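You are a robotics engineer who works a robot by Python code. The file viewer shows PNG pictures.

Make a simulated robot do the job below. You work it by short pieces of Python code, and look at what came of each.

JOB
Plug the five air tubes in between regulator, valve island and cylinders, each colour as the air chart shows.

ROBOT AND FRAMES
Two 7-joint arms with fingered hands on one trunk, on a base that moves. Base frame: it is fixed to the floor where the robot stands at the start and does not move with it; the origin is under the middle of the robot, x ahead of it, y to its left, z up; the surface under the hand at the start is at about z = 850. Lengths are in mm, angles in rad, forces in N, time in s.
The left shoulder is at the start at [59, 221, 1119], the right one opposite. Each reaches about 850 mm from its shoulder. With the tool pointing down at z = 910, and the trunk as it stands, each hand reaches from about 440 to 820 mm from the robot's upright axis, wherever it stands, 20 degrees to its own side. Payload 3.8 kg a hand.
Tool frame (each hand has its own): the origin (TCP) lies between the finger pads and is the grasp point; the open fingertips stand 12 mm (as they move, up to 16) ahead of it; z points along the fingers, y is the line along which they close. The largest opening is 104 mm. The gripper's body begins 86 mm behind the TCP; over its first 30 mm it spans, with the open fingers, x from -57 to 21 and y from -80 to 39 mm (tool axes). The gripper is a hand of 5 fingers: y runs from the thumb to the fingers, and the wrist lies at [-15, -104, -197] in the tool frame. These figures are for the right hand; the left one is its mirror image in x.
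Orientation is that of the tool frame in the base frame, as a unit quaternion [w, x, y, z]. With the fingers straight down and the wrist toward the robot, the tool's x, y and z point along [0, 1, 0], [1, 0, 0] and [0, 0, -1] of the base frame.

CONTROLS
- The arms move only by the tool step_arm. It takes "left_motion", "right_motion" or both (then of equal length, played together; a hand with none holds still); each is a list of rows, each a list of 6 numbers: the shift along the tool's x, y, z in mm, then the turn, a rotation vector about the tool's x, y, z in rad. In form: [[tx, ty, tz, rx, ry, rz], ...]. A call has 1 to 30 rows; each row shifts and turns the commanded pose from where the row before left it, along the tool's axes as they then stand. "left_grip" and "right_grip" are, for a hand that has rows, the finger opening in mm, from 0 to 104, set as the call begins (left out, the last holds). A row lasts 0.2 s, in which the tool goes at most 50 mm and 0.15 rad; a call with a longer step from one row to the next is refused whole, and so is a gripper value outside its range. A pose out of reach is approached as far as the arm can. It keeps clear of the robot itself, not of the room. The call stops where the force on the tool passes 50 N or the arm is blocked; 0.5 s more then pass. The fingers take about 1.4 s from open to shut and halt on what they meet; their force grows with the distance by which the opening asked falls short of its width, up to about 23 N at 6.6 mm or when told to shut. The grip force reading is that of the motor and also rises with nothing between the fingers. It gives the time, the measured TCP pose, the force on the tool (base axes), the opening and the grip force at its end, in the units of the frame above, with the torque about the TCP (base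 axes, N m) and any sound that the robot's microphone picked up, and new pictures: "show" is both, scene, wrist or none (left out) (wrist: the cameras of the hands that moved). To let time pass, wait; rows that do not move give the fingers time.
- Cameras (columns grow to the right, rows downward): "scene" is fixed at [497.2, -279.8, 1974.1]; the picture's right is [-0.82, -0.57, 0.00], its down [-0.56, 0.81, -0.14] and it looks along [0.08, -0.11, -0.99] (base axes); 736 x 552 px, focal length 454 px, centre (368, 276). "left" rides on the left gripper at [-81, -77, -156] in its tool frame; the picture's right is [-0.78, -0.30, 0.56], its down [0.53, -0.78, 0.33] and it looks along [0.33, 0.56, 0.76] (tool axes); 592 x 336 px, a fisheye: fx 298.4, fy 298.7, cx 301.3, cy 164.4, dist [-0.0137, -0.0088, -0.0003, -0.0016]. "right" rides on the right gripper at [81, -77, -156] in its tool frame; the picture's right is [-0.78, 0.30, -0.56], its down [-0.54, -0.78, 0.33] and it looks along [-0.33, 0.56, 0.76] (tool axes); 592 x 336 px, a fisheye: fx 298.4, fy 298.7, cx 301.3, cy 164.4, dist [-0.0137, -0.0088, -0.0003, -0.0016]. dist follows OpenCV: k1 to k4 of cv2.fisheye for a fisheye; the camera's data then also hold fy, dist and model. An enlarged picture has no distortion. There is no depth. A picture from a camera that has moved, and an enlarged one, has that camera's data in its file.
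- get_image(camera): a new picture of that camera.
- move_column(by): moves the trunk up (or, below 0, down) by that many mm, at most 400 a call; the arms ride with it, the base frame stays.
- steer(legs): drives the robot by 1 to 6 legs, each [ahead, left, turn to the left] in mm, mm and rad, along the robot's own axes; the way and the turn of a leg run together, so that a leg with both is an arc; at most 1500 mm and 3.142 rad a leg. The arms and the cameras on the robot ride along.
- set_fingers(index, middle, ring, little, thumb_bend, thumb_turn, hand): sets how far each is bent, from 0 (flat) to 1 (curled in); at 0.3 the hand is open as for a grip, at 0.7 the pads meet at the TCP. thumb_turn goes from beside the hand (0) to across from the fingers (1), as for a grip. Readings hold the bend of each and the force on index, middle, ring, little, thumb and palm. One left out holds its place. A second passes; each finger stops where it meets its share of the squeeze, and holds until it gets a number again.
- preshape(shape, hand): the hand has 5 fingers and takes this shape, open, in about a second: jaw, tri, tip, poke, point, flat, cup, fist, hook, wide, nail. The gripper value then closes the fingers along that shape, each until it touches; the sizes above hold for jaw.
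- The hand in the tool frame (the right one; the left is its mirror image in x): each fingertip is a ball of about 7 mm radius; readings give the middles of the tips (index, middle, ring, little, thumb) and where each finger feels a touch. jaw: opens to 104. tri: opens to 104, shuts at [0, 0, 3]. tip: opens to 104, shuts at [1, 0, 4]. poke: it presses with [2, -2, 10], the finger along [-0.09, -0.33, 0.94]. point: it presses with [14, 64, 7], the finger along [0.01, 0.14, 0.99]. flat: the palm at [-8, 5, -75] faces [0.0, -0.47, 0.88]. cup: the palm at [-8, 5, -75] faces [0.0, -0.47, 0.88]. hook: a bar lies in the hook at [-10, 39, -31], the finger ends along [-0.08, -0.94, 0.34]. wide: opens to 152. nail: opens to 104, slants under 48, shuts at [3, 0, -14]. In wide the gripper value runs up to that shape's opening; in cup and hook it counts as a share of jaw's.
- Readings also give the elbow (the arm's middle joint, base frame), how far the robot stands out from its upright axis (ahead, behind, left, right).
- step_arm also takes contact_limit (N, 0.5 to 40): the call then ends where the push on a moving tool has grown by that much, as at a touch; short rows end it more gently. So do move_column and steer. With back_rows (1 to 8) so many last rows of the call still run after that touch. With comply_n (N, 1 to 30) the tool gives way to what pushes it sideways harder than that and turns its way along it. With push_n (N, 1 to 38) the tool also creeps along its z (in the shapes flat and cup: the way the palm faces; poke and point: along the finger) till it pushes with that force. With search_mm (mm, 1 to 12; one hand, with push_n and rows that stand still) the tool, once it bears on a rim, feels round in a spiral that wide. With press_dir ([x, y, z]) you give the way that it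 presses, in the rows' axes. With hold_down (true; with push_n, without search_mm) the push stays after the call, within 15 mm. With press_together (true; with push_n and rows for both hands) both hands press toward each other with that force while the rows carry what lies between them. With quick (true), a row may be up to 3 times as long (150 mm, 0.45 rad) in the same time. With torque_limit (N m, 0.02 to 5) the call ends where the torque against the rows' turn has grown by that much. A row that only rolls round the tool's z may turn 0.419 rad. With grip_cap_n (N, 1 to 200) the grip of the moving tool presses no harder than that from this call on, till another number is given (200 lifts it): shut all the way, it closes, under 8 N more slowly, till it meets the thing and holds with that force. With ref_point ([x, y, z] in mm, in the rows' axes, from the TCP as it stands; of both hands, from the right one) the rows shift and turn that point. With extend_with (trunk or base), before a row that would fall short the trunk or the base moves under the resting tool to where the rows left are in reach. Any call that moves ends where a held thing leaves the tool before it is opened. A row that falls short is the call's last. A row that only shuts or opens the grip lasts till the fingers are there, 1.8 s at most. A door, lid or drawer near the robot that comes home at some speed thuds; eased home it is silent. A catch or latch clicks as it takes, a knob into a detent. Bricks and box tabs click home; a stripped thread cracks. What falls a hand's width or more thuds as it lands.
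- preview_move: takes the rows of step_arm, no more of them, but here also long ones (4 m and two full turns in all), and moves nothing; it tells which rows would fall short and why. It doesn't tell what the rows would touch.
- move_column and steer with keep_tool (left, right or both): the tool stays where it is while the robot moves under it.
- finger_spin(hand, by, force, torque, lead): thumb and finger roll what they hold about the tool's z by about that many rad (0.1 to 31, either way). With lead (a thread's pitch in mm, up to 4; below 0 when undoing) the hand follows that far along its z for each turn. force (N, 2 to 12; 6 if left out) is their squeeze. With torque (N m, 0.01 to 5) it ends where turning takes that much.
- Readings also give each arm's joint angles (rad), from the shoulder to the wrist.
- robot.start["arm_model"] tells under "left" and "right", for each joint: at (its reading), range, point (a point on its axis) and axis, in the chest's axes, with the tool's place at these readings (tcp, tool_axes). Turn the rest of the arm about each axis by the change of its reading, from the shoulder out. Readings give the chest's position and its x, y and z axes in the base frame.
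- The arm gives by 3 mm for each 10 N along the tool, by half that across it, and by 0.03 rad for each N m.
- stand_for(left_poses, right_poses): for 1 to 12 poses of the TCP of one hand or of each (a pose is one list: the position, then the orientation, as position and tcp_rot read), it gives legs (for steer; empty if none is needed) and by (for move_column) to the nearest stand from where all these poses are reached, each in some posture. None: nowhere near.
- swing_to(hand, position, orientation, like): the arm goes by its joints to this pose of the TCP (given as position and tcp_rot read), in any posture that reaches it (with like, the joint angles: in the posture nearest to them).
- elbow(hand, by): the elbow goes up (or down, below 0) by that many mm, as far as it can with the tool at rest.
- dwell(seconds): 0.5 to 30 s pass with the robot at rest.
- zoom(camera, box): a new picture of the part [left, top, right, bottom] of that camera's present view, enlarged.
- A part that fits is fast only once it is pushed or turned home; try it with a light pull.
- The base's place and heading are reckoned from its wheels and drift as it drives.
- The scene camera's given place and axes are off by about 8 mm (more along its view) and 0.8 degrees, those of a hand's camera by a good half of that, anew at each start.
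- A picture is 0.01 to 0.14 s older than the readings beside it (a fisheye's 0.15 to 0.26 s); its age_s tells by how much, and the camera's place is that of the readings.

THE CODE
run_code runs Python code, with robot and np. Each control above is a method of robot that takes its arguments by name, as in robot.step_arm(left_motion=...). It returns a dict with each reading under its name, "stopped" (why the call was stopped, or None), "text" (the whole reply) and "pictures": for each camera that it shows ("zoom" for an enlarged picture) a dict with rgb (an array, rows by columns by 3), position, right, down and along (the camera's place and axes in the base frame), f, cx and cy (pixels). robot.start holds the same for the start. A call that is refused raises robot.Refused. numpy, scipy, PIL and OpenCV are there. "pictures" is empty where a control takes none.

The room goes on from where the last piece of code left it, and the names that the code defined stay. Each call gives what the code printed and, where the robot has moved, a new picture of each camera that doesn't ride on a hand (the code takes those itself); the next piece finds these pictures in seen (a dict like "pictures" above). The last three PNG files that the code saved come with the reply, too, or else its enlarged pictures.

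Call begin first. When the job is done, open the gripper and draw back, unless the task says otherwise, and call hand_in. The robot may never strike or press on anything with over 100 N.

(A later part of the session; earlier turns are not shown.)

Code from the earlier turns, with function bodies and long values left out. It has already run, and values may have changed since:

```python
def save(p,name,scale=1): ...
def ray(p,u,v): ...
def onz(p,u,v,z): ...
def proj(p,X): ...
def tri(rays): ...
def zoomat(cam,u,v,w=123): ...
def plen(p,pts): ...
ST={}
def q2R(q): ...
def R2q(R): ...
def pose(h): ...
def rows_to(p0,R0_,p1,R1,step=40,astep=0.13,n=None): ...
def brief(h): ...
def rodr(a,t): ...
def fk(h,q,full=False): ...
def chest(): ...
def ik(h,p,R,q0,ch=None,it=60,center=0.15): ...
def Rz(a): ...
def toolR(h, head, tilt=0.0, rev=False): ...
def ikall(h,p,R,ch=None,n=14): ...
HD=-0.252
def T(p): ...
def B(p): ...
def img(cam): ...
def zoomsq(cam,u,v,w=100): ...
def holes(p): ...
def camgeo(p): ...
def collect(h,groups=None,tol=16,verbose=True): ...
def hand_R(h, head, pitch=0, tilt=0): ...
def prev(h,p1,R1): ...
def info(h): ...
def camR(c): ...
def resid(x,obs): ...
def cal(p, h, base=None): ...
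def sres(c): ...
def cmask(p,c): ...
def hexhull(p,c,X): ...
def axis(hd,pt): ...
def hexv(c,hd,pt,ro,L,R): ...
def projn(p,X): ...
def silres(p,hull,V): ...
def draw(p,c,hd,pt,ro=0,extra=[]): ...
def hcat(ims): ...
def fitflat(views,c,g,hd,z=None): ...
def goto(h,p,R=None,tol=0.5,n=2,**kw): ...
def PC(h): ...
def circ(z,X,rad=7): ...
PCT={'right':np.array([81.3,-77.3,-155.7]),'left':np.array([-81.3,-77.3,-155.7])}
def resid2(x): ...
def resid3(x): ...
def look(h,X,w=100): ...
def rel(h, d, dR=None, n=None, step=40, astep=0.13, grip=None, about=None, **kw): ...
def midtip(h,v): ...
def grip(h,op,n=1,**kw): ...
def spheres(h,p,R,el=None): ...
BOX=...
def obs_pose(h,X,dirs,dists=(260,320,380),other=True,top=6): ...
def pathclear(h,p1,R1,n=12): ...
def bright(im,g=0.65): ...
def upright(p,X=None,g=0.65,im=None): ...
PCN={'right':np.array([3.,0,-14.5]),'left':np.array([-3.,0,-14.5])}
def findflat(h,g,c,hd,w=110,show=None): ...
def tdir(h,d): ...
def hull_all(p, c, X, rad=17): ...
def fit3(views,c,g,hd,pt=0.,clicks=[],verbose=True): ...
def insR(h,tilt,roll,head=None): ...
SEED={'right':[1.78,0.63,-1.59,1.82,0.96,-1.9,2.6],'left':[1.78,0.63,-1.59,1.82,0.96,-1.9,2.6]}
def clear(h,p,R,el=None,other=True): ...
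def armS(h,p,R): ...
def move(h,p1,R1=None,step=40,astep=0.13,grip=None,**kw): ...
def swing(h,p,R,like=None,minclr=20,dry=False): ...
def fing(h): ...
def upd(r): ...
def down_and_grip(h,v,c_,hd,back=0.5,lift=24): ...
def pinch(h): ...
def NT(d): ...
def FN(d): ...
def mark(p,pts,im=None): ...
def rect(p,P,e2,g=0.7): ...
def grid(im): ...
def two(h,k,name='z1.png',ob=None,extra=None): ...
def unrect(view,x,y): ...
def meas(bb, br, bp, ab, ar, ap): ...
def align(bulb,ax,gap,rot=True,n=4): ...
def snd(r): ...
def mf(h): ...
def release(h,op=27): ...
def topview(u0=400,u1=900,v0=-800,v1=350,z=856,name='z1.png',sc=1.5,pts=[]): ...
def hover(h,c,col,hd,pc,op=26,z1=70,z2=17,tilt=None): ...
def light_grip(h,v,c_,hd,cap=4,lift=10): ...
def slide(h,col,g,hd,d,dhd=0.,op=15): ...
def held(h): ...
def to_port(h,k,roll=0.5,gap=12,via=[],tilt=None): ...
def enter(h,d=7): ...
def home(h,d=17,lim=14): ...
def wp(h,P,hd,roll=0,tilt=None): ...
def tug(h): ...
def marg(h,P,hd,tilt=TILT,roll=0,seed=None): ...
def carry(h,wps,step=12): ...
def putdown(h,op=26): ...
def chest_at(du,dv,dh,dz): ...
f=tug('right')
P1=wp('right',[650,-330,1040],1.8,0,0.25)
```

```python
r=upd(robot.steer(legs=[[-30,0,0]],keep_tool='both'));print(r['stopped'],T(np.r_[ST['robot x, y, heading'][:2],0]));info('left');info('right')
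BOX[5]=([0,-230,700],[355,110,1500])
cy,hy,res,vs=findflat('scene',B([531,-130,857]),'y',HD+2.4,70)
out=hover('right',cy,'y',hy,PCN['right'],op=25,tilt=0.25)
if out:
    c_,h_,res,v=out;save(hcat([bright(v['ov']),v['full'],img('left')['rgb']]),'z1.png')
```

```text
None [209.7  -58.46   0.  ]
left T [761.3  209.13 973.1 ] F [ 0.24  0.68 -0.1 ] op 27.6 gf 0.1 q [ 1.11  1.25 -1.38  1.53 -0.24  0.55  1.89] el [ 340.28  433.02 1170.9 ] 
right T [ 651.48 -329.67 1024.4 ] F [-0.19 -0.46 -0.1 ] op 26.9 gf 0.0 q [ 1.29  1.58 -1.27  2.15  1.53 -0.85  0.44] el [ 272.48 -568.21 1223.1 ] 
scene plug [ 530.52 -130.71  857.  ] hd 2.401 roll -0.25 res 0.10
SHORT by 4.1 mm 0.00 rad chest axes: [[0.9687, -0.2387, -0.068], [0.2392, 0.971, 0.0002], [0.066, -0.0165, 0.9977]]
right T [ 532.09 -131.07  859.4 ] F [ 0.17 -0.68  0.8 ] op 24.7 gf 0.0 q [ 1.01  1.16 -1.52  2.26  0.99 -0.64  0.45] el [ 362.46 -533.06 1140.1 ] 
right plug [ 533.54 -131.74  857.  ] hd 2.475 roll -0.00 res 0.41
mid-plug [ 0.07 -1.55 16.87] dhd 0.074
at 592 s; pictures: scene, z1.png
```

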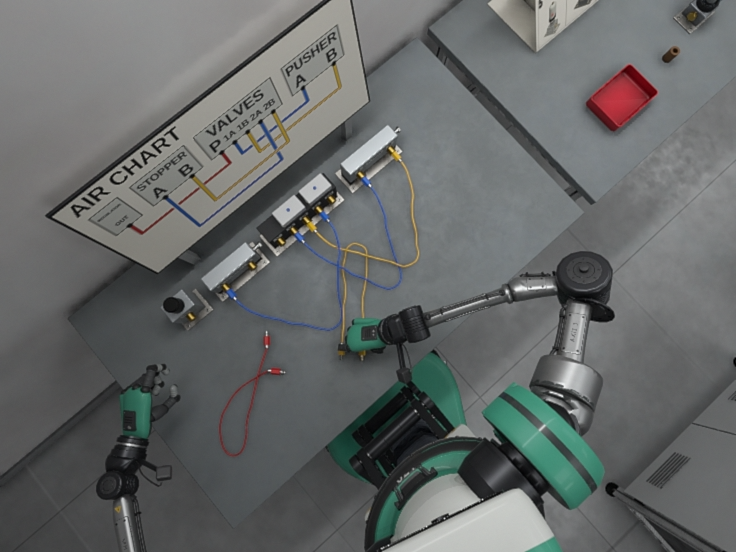

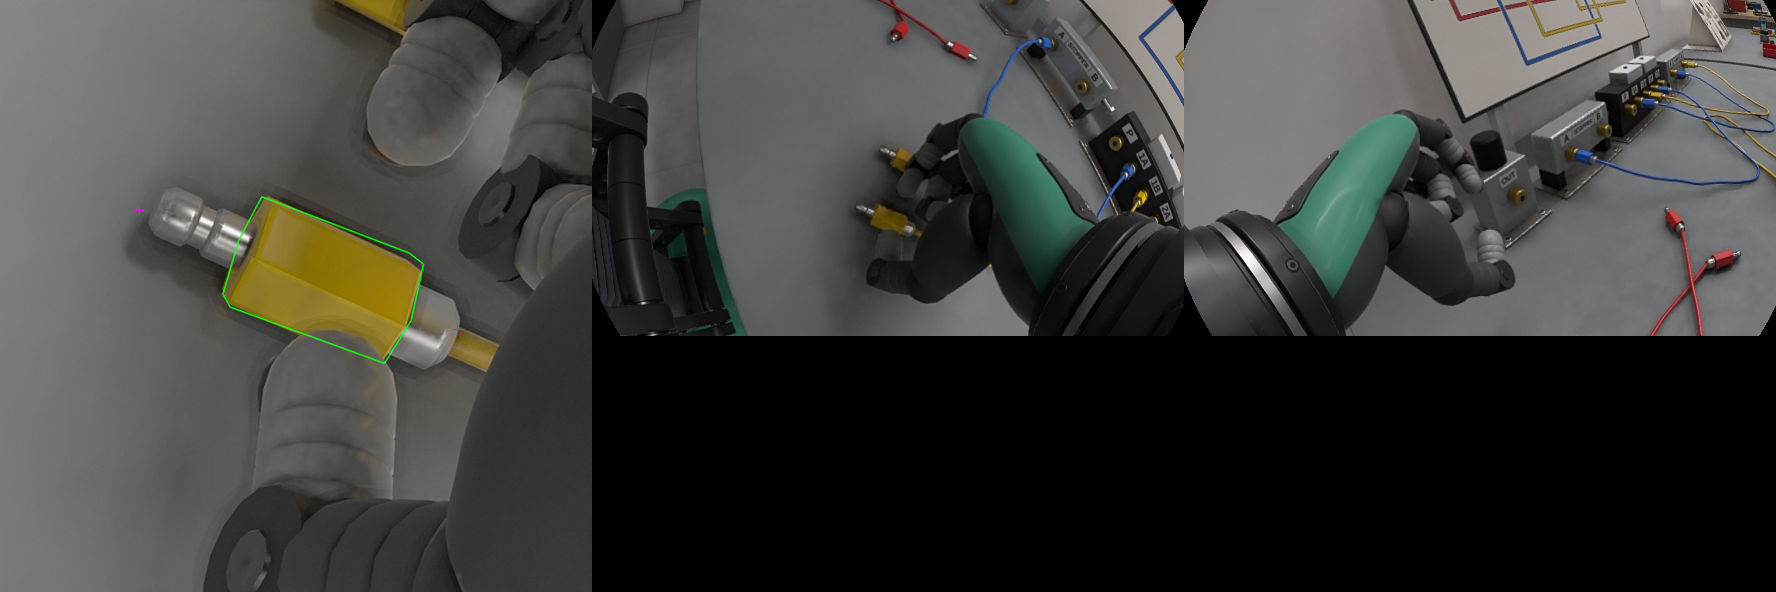

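```python
b0=down_and_grip('right',v,c_,hy,back=1.5,lift=15)
if held('right'):
    carry('right',[wp('right',[490,-130,874],2.5)]);putdown('right')
    cy,hy,res,vs=findflat('right',B([565,-94,857]),'y',HD+2.4,110)
    if res>0.6: cy,hy=B([565,-94,857]),HD+2.4
    out=hover('right',cy,'y',hy,PCN['right'],op=25,tilt=0.25)
    if out:
        c_,h_,res,v=out;save(hcat([bright(v['ov']),v['full']]),'z1.png')
```

```text
STOPPED stopped in row 7 (right hand): the force on the tool changed by as much as was asked; the commanded pose now lies on the row's line, as far along as the tool got
right op 25.9 gf 0.1 ff [0.0, 0.0, 0.0, 0.0, 0.1, 0.0] tips [1.5, 20.1, -14.0] [2.1, -21.1, -15.9] F [0.19 0.05 0.9 ]
 touch None z 843.0
right op 11.0 gf 4.6 ff [6.1, 0.0, 0.0, 0.0, 7.0, 0.1] tips [3.1, 11.8, -14.1] [3.2, -13.9, -14.1] F [-1.16 -1.12  3.  ]
right op 6.8 gf 23.6 ff [19.8, 0.0, 0.0, 0.0, 21.3, 0.0] tips [2.7, 9.4, -13.9] [3.2, -12.8, -14.9] F [ 0.49 -0.29  0.5 ]
 touch [[2.9, 6.4, -14.3], None, None, None, [2.1, -9.4, -14.0]]
right T [ 489.96 -131.07  857.7 ] F [ 0.12 -0.07  0.1 ] op 6.8 gf 23.5 q [ 0.97  1.22 -1.55  2.35  1.   -0.64  0.36] el [ 348.22 -539.1  1144.3 ] 
STOPPED stopped in row 9 (right hand): the force on the tool changed by as much as was asked; the commanded pose now lies on the row's line, as far along as the tool got
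right plug [ 498.26 -128.77  857.  ] hd 2.129 roll 2.19 res 6.38
right T [564.48 -95.67 857.5 ] F [0.12 0.34 0.4 ] op 26.6 gf 0.1 q [ 1.01  0.99 -1.47  2.14  1.   -0.71  0.47] el [ 395.46 -503.19 1117.  ] 
right plug [567.87 -92.64 857.  ] hd 2.377 roll -0.21 res 0.30
mid-plug [-3.22 -3.42 17.05] dhd -0.023
at 611 s; pictures: scene, z1.png
```

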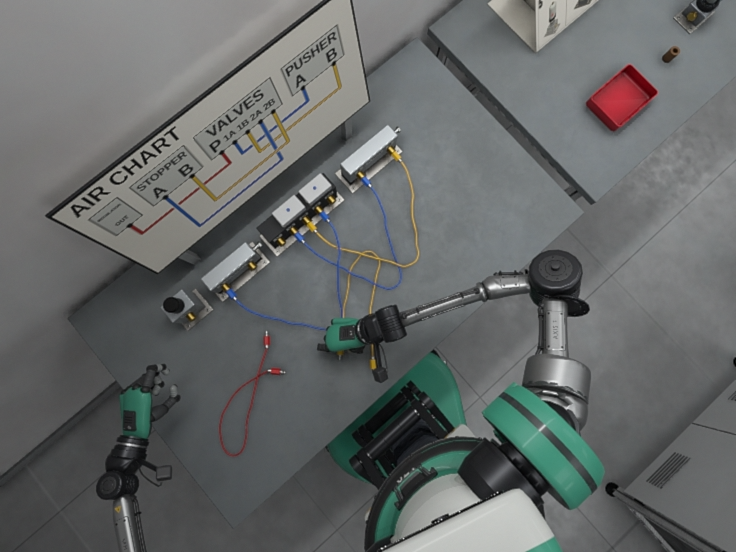

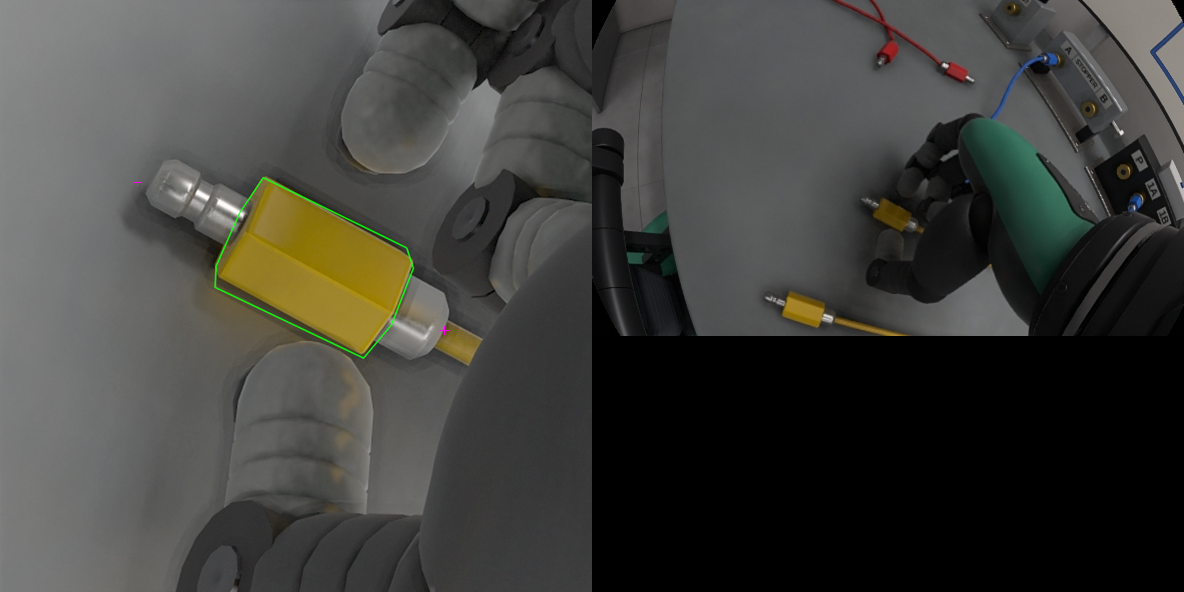

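```python
b0=down_and_grip('right',v,c_,h_,back=2)
W=[wp('right',[535,-30,890],2.1),wp('right',[535,75,925],1.9,0,0.35)]
for P_,R_ in W:
    q,e,mg,el=ik('right',P_,R_,ST['right_joint angles']);print(q,'%.1f %.2f'%(e,mg),clear('right',P_,R_,el))
if held('right'):
    ok=carry('right',W,step=10);fing('right')
    topview(420,900,-450,300,sc=1.5);save(hcat([img('left')['rgb'],img('right')['rgb']]),'z2.png',1.5)
```

```text
STOPPED stopped in row 8 (right hand): the force on the tool changed by as much as was asked; the commanded pose now lies on the row's line, as far along as the tool got
right op 25.7 gf 0.0 ff [0.1, 0.0, 0.0, 0.0, 1.0, 0.1] tips [2.2, 20.5, -14.6] [1.9, -20.6, -14.8] F [ 0.66 -0.14  1.4 ]
 touch [None, None, None, None, [-2.2, -22.0, -6.6]] z 843.7
right op 11.8 gf 5.4 ff [5.1, 0.1, 0.1, 0.1, 6.7, 0.1] tips [3.3, 12.8, -14.8] [2.4, -14.1, -15.8] F [-0.5  -0.85  4.2 ]
right op 7.2 gf 23.2 ff [18.5, 0.1, 0.1, 0.0, 19.5, 0.1] tips [4.6, 10.3, -13.8] [3.2, -13.2, -15.2] F [-0.32  0.85  0.9 ]
 touch [[3.5, 6.1, -11.6], None, None, None, [4.5, -8.0, -12.2]]
[ 0.78  0.77 -1.33  2.27  0.47 -1.08  1.05] 0.0 0.24 0.05312011598527988
[ 0.83  0.38 -1.36  2.13  0.33 -1.33  1.37] 0.0 0.38 35.04726580558349
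right T [534.92  77.32 912.4 ] F [ 0.83 -0.82 -0.1 ] op 6.7 gf 23.0 q [ 0.85  0.38 -1.37  2.13  0.35 -1.33  1.37] el [ 445.62 -355.11 1028.9 ] 
right op 6.7 gf 23.0 ff [22.4, 0.0, 0.1, 0.0, 21.4, 0.0] tips [3.3, 10.3, -12.7] [4.0, -13.1, -15.1] F [ 0.83 -0.82 -0.1 ]
at 626 s; pictures: scene, z1.png, z2.png
```

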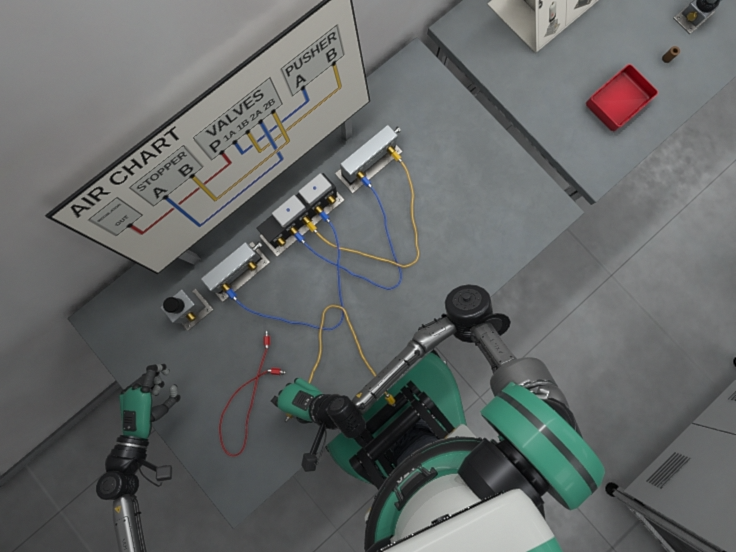

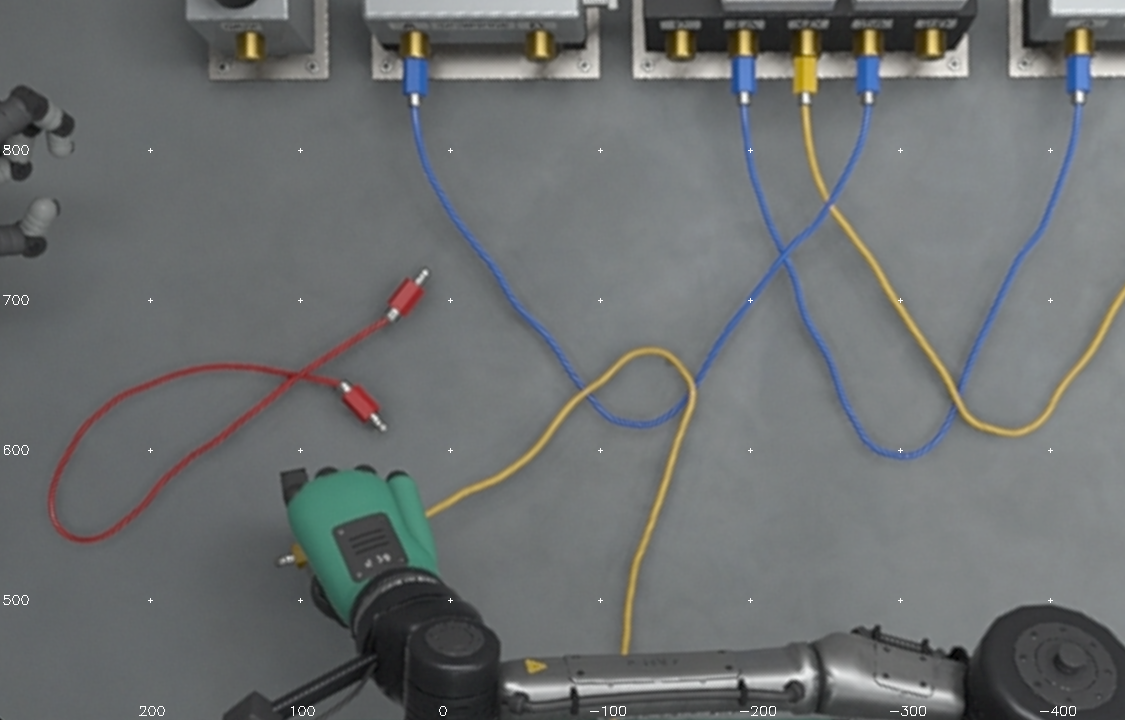

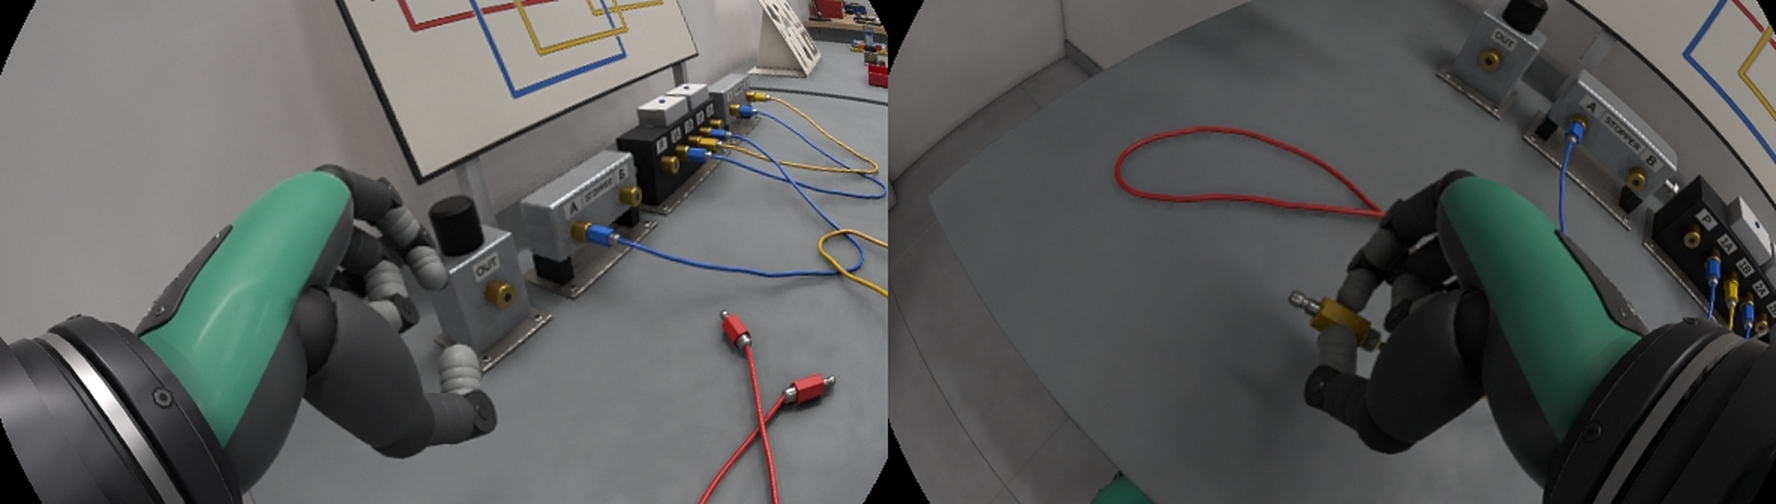

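```python
a=look('scene',B([415,-120,850]),70);save(bright(a['rgb']),'z1.png');print(T(onz(a,368,276,850)))
```

```text
[ 414.9  -120.46  850.  ]
at 626 s; pictures: z1.png
```

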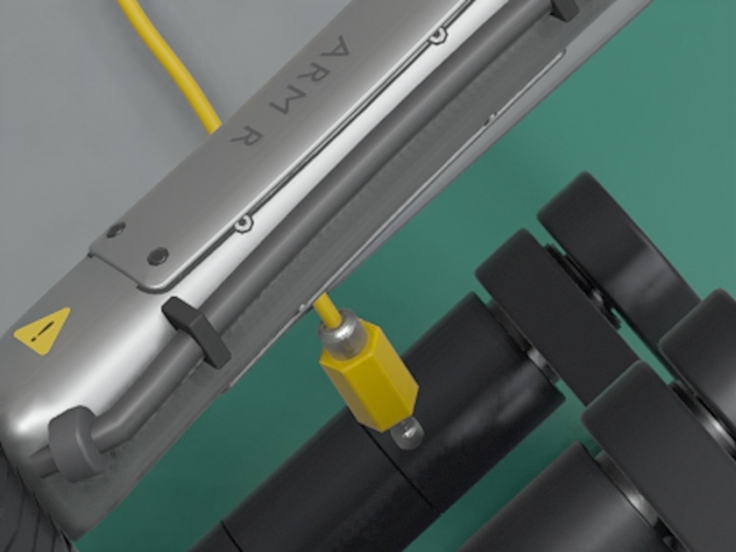

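```python
W=[wp('right',[620,50,1020],1.3,0,0.5),wp('right',[720,-80,1150],0.5,0.2,0.9),wp('right',[750,-290,1200],-0.1,0.3,0.9),wp('right',[760,-480,1130],-0.5,0.3,0.8),wp('right',[760,-600,1040],-0.7,0.3,0.6)]
q=np.array(ST['right_joint angles'])
for P_,R_ in W:
    q,e,mg,el=ik('right',P_,R_,q);print(q,'%.1f %.2f'%(e,mg),T(el),clear('right',P_,R_,el))
```

```text
[ 0.97  0.28 -1.22  2.11  0.28 -1.68  1.84] 0.0 0.32 [ 477.33 -329.01 1053.81] 72.15955416167134
[ 0.76  0.03 -0.65  2.1  -0.24 -1.98  1.97] 0.0 0.03 [ 448.1  -266.64 1013.55] 81.15310360814368
[ 0.79 -0.26 -0.07  2.02 -0.85 -1.94  1.64] 0.0 0.07 [ 452.48 -198.4  1033.2 ] 103.86408184092318
[ 0.83 -0.15  0.34  1.81 -0.92 -1.73  1.68] 0.0 0.25 [ 464.77 -241.63 1034.07] 114.07416192641722
[ 0.98 -0.05  0.7   1.44 -1.   -1.55  1.66] 0.0 0.35 [ 488.87 -278.4  1062.33] 74.04312508753051
at 626 s; pictures: none, as the robot has not moved
```

```python
def carry(h,wps,step=12,lim=None):
    for P_,R_ in wps:
        r=move(h,P_,R_,step=step,astep=0.08,**({'contact_limit':lim} if lim else {}));snd(r)
        if r['stopped'] or not held(h):fing(h);return False
    upd(robot.dwell(seconds=0.5));info(h);return True
ok=carry('right',[wp('right',[630,40,1010],1.3,0,0.45),wp('right',[720,-130,1060],0.7,0.2,0.55),wp('right',[755,-340,1080],0.15,0.35,0.55)],step=14)
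topview(340,900,-650,200,sc=1.5)
```

```text
right T [ 757.84 -334.92 1067.3 ] F [-0.41 -0.83  0.8 ] op 6.2 gf 22.3 q [ 0.76  0.71 -0.36  1.96  0.5  -1.94  2.09] el [ 410.92 -456.97 1066.  ]
at 636 s; pictures: scene, z1.png
```

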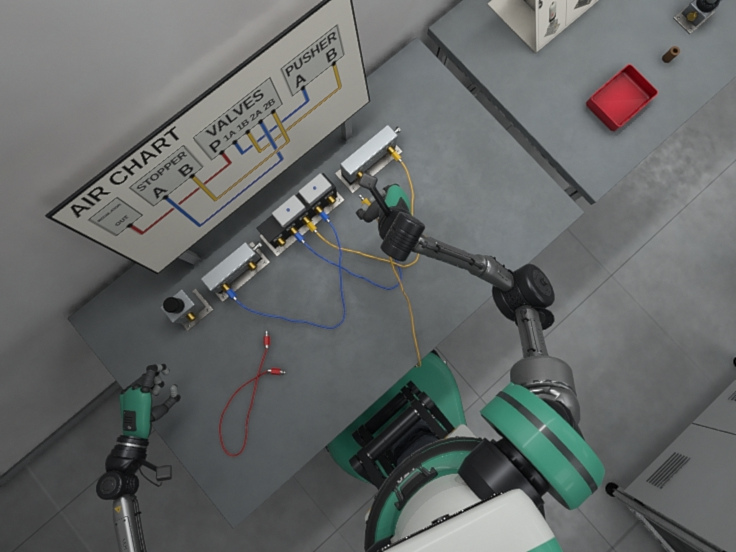

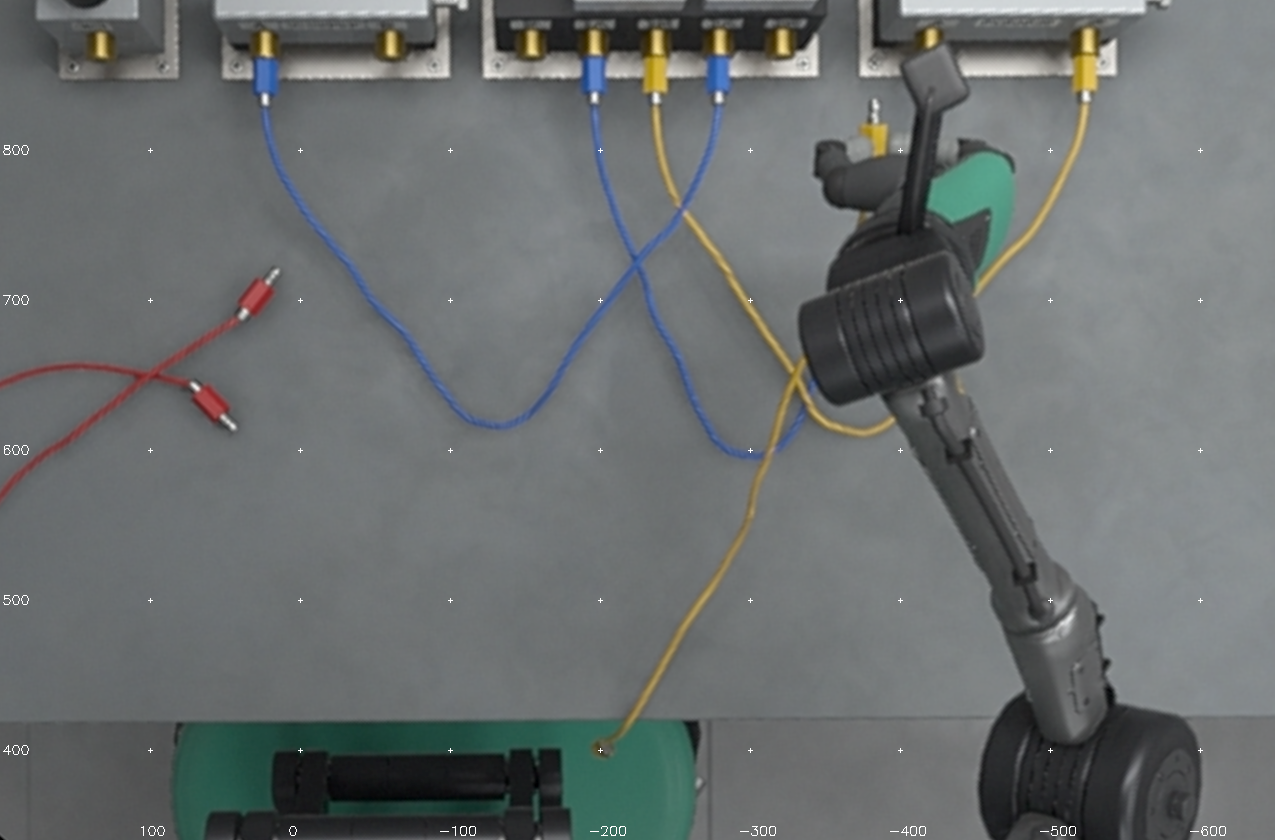

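```python
W=[wp('right',[765,-360,1170],0.0,0.6,0.85),wp('right',[770,-380,1260],0.0,0.8,1.1),wp('right',[770,-390,1340],0.0,0.8,1.25),wp('right',[740,-390,1400],0.0,0.8,1.3)]
def wp2(h,P,hd,roll,pitch,tilt=0.25):
    R=insR(h,tilt,roll,HD+hd);R=rodr(axis(HD+hd+np.pi/2,0),-pitch)@R;return B(P)-R@PCN[h],R
W=[wp2('right',[765,-360,1170],0.1,0.6,0.55),wp2('right',[770,-380,1260],0.1,0.8,0.75),wp2('right',[770,-390,1340],0.1,0.8,0.9),wp2('right',[740,-390,1390],0.1,0.8,1.0)]
q=np.array(ST['right_joint angles'])
for P_,R_ in W:
    q,e,mg,el=ik('right',P_,R_,q);print(q,'%.1f %.2f'%(e,mg),T(el),clear('right',P_,R_,el),T(P_+R_@PCT['right']))
print(prev('right',*W[0])['text'][:200])
```

```text
[ 0.82  1.07 -0.33  1.98  0.99 -1.5   2.16] 0.0 0.51 [ 366.19 -528.2  1135.59] 156.6402778768828 [ 712.42 -389.79 1338.5 ]
[ 0.89  1.2  -0.27  1.87  1.29 -1.26  2.03] 0.0 0.64 [ 347.24 -545.76 1168.53] 146.7292152999321 [ 694.2  -446.08 1408.09]
[ 1.1   1.21 -0.33  1.81  1.32 -1.23  2.  ] 0.0 0.70 [ 356.5  -545.58 1190.04] 145.1826227535321 [ 673.1  -458.2  1474.17]
[ 1.15  1.29 -0.31  1.86  1.38 -1.19  2.03] 0.0 0.65 [ 337.72 -554.44 1207.07] 174.17510468098442 [ 630.28 -459.48 1513.2 ]
every row is in reach
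right fingertips at the last pose, as now bent (base frame): [[655.0, -547.0, 1165.0], [612.0, -555.0, 1188.0], [596.0, -551.0, 1181.0], [584.0, -550.0, 1176.0], [649.0, -528.0,
at 640 s; pictures: scene
```

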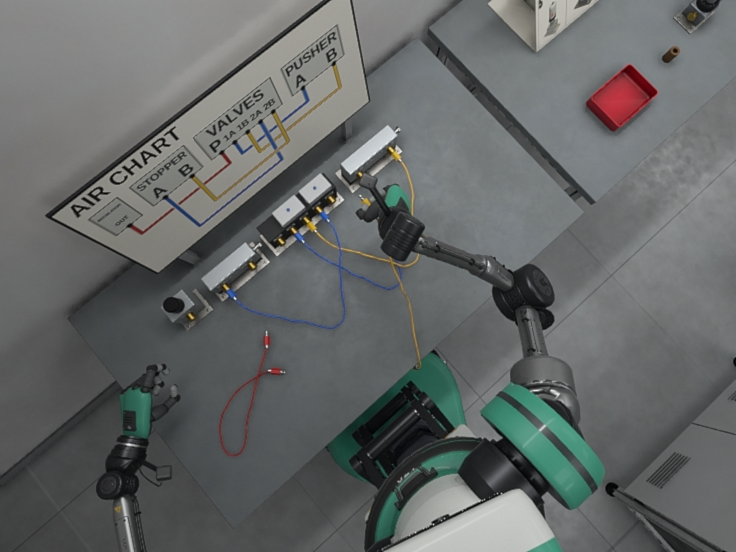

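```python
W=[wp2('right',[765,-330,1170],0.1,0.6,0.55),wp2('right',[770,-320,1260],0.2,0.7,0.75),wp2('right',[765,-320,1350],0.3,0.7,0.9)]
ok=carry('right',W,step=8,lim=4);fing('right')
topview(340,900,-650,200,sc=1.5)
```

```text
right T [ 771.2  -306.59 1343.  ] F [-0.37  0.22  0.  ] op 7.2 gf 22.8 q [ 1.08  0.62  0.01  1.86  0.93 -1.68  1.8 ] el [ 460.39 -444.55 1124.7 ] 
right op 7.2 gf 22.8 ff [22.4, 0.1, 0.0, 0.0, 20.7, 0.0] tips [4.3, 8.8, -13.8] [4.2, -13.2, -15.2] F [-0.37  0.22  0.  ]
at 657 s; pictures: scene, z1.png
```

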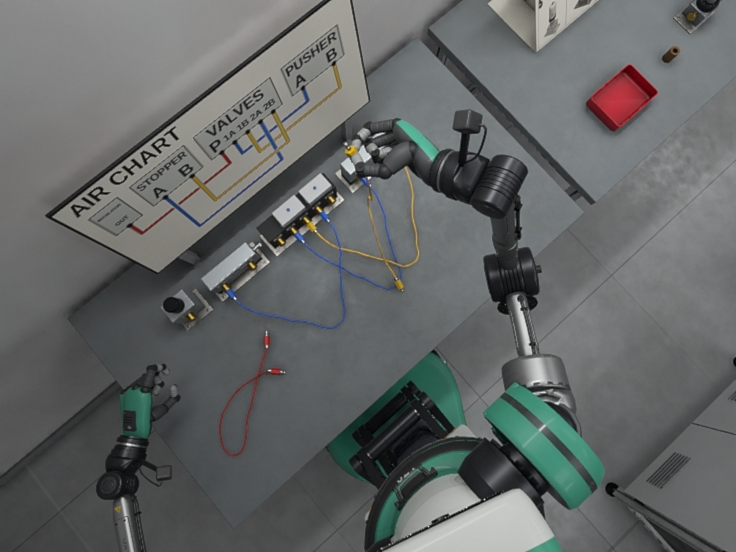

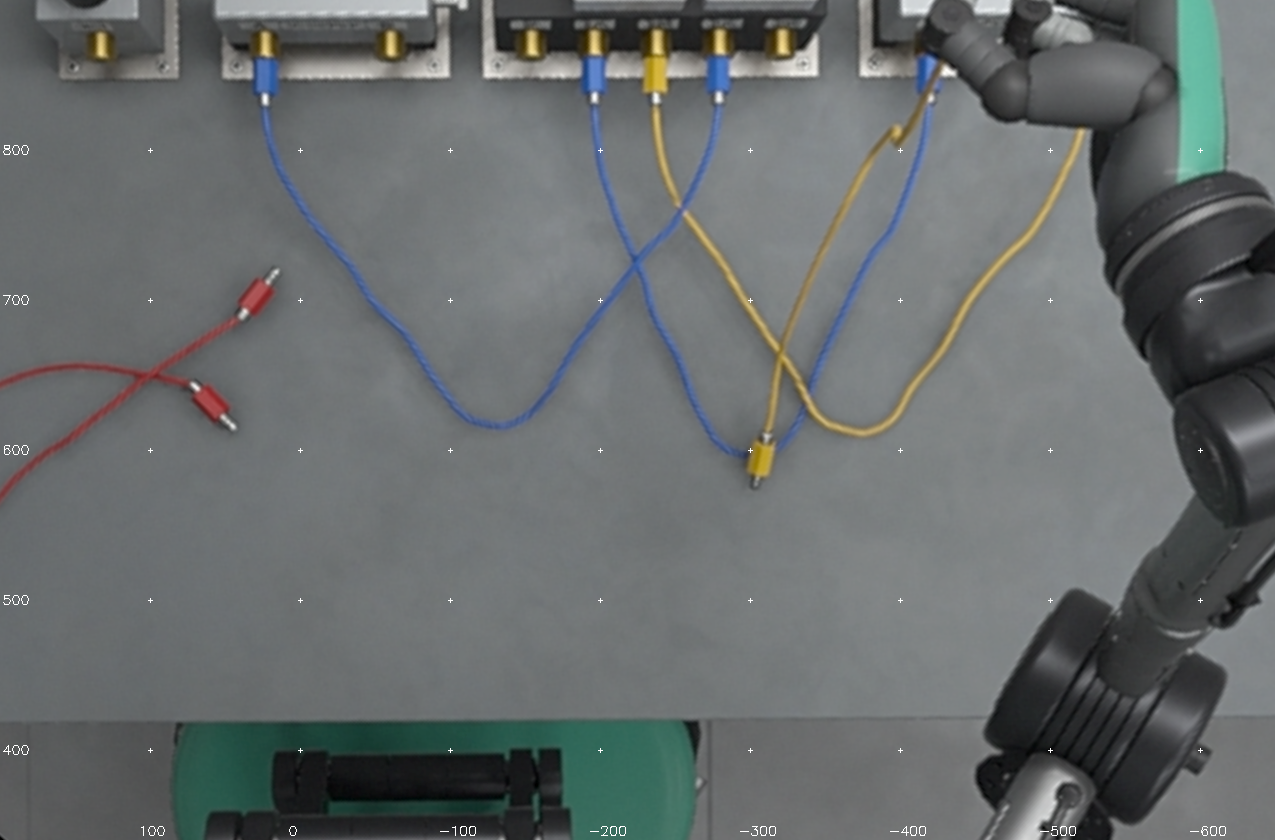

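```python
W=[wp2('right',[690,-305,1410],0.6,0.7,1.05),wp2('right',[680,-300,1455],0.7,0.7,1.15),wp2('right',[755,-105,1455],0.8,0.7,1.15)]
q=np.array(ST['right_joint angles']);good=True
for P_,R_ in W:
    q,e,mg,el=ik('right',P_,R_,q);print(q,'%.1f %.2f'%(e,mg),T(el),clear('right',P_,R_,el),T(P_+R_@PCT['right']));good&=e<2
if good:
    ok=carry('right',W,step=8);upd(robot.dwell(seconds=5));fing('right')
    topview(420,900,-450,200,sc=1.5);a=look('left',B([755,-105,900]),150);save(hcat([upright(a),a['full']]),'z2.png')
```

```text
[ 1.11  1.07 -0.12  1.89  1.6  -1.32  1.76] 0.0 0.62 [ 382.33 -531.23 1177.94] 213.06584526069037 [ 609.07 -410.64 1529.72]
[ 1.25  1.08 -0.21  1.8   1.73 -1.25  1.67] 0.0 0.71 [ 387.17 -531.32 1197.61] 220.24249164435219 [ 601.36 -420.49 1561.5 ]
[ 1.56  0.64 -0.66  1.64  1.41 -1.1   1.84] 0.0 0.87 [ 489.82 -435.02 1228.86] 143.30629926764527 [ 688.78 -232.74 1561.5 ]
right T [ 757.12  -90.27 1452.3 ] F [-0.21 -0.78  0.  ] op 7.2 gf 22.7 q [ 1.37  0.25 -0.21  1.64  1.04 -1.46  1.7 ] el [ 523.73 -342.84 1178.2 ] 
right op 7.2 gf 22.7 ff [22.6, 0.0, 0.0, 0.1, 21.9, 0.0] tips [3.8, 10.3, -14.0] [4.0, -13.1, -15.5] F [ 0.1   0.02 -0.7 ]
at 677 s; pictures: scene, z1.png, z2.png
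```

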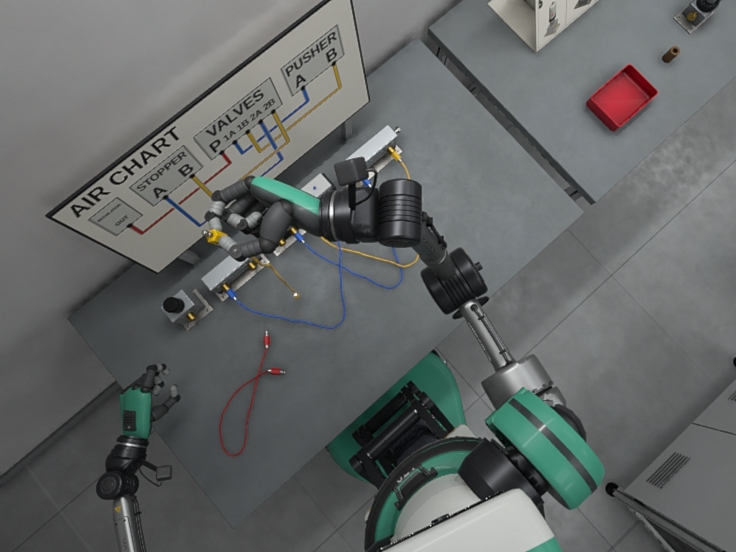

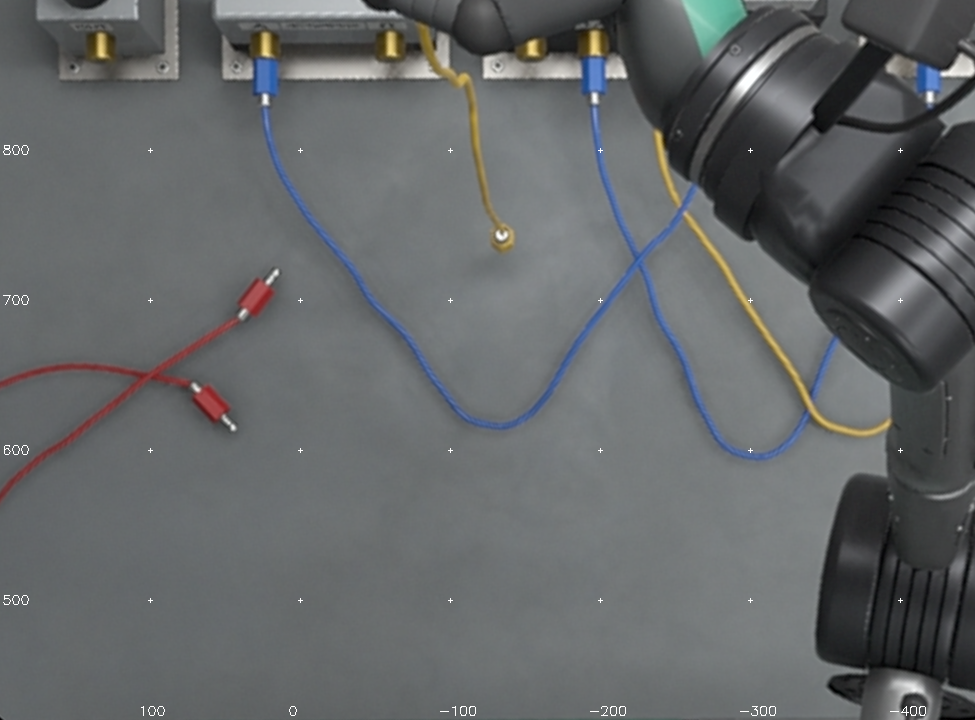

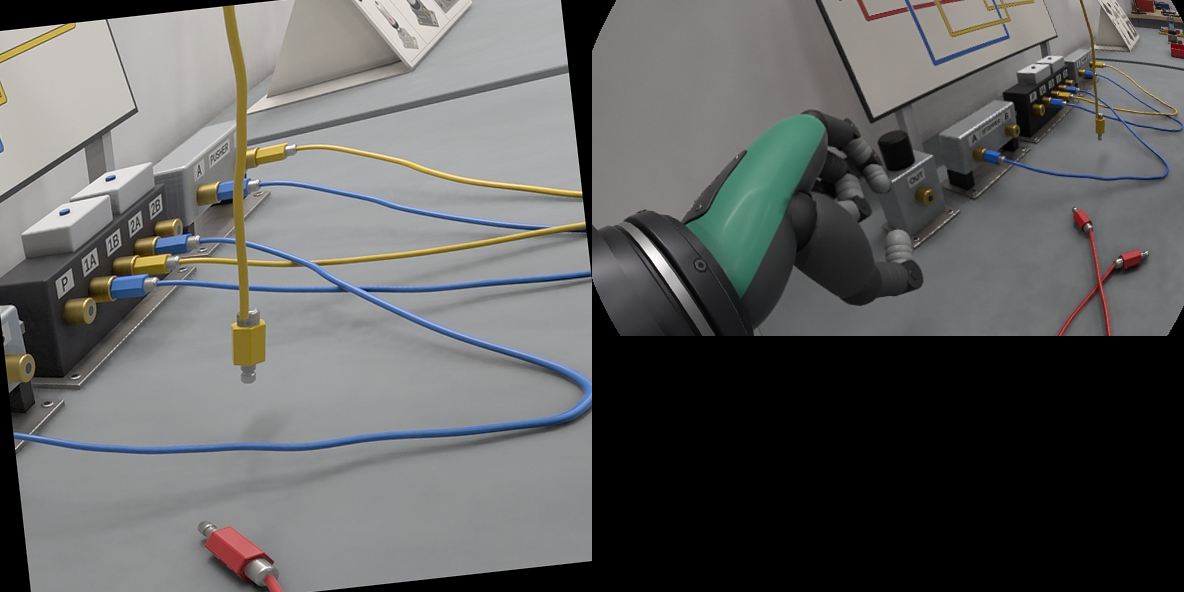

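```python
ok=carry('right',[wp2('right',[790,-78,1450],0.8,0.7,1.15)],step=5);upd(robot.dwell(seconds=3))
ok=carry('right',[wp2('right',[785,-82,1422],0.8,0.7,1.15),wp2('right',[735,-135,1375],0.7,0.7,1.1),wp2('right',[725,-180,1300],0.5,0.7,1.0)],step=6)
topview(420,900,-450,200,sc=1.5);a=look('left',B([755,-105,900]),150);save(hcat([upright(a),a['full']]),'z2.png')
```

```text
right T [ 790.71  -62.31 1447.5 ] F [-0.15  0.17  0.4 ] op 6.8 gf 23.2 q [ 1.41  0.21 -0.28  1.5   1.02 -1.36  1.66] el [ 527.68 -325.3  1189.1 ] 
right T [ 729.27 -164.97 1295.2 ] F [-0.44  0.09 -0.9 ] op 6.9 gf 22.7 q [ 0.87  0.52 -0.14  2.16  0.88 -1.5   1.94] el [ 451.45 -415.04 1067.5 ]
at 697 s; pictures: scene, z1.png, z2.png
```

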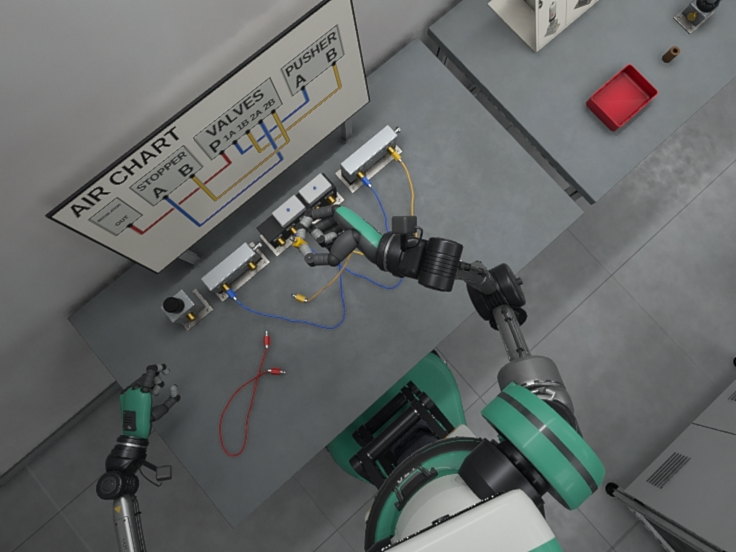

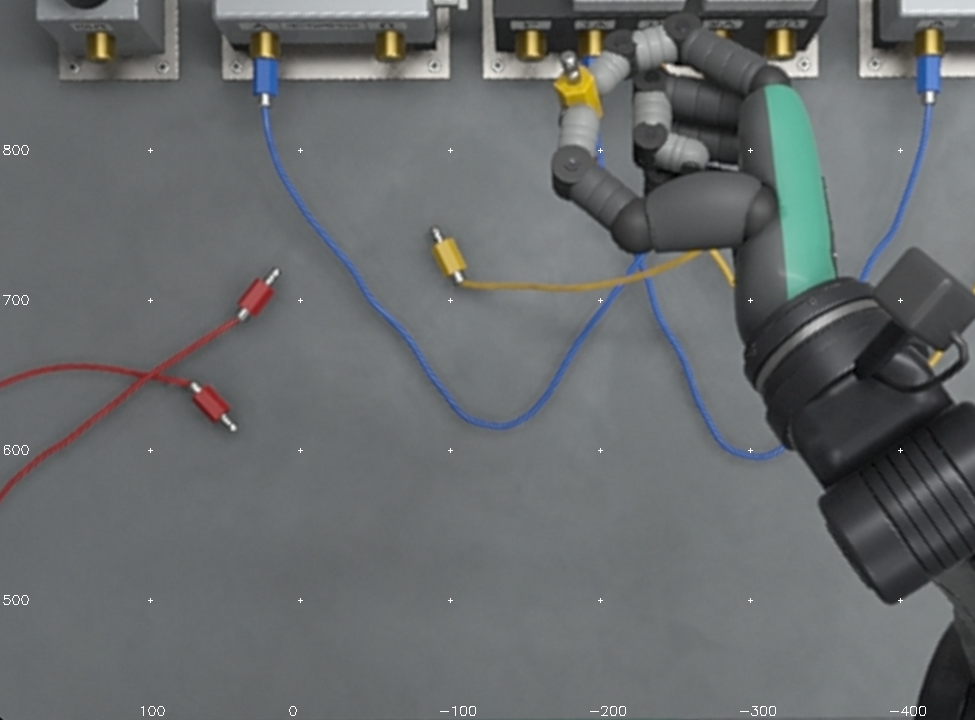

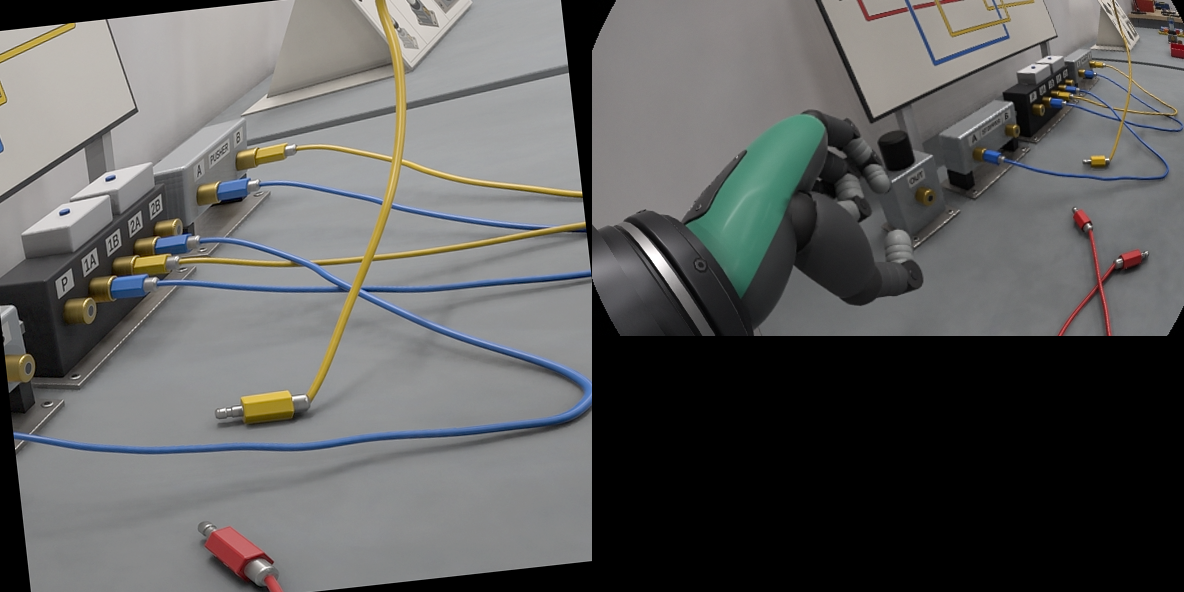

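```python
W=[wp2('right',[700,-215,1190],0.2,0.7,0.7),wp2('right',[715,-270,1080],0.05,0.7,0.4),wp2('right',[765,-305,975],0.0,0.7,0.2)]
q=np.array(ST['right_joint angles']);good=True
for P_,R_ in W:
    q,e,mg,el=ik('right',P_,R_,q);print(q,'%.1f %.2f'%(e,mg),T(el),clear('right',P_,R_,el));good&=e<2
if good:
    ok=carry('right',W,step=8);topview(420,900,-450,200,sc=1.5,name='z2.png')
    if ok and to_port('right','2B',roll=0.7,tilt=0.35): two('right','2B')
```

```text
[ 0.75  0.84 -0.31  2.33  0.84 -1.6   2.36] 0.0 0.18 [ 394.44 -488.03 1086.99] 120.88488154809147
[ 0.66  0.98 -0.41  2.18  0.9  -1.58  2.42] 0.0 0.33 [ 365.28 -511.12 1095.67] 127.58927949539549
[ 0.71  0.88 -0.58  1.81  0.89 -1.49  2.29] 0.0 0.51 [ 383.65 -491.   1080.31] 39.048751505762255
right T [ 767.35 -292.82  964.6 ] F [-0.17  0.27 -0.3 ] op 6.9 gf 23.3 q [ 0.55  0.63 -0.28  1.82  0.66 -1.67  2.12] el [ 381.76 -441.97 1023.5 ] 
right T [ 813.74 -305.35  888.6 ] F [ 0.07  0.12 -0.4 ] op 6.9 gf 23.1 q [ 0.69  0.52 -0.39  1.41  0.62 -1.57  2.05] el [ 418.83 -409.5  1031.3 ] 
right op 6.9 gf 23.1 ff [21.7, 0.0, 0.0, 0.1, 20.7, 0.1] tips [4.5, 10.5, -12.6] [4.0, -13.1, -15.5] F [ 0.07  0.12 -0.4 ]
at 712 s; pictures: scene, z2.png, z1.png
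```

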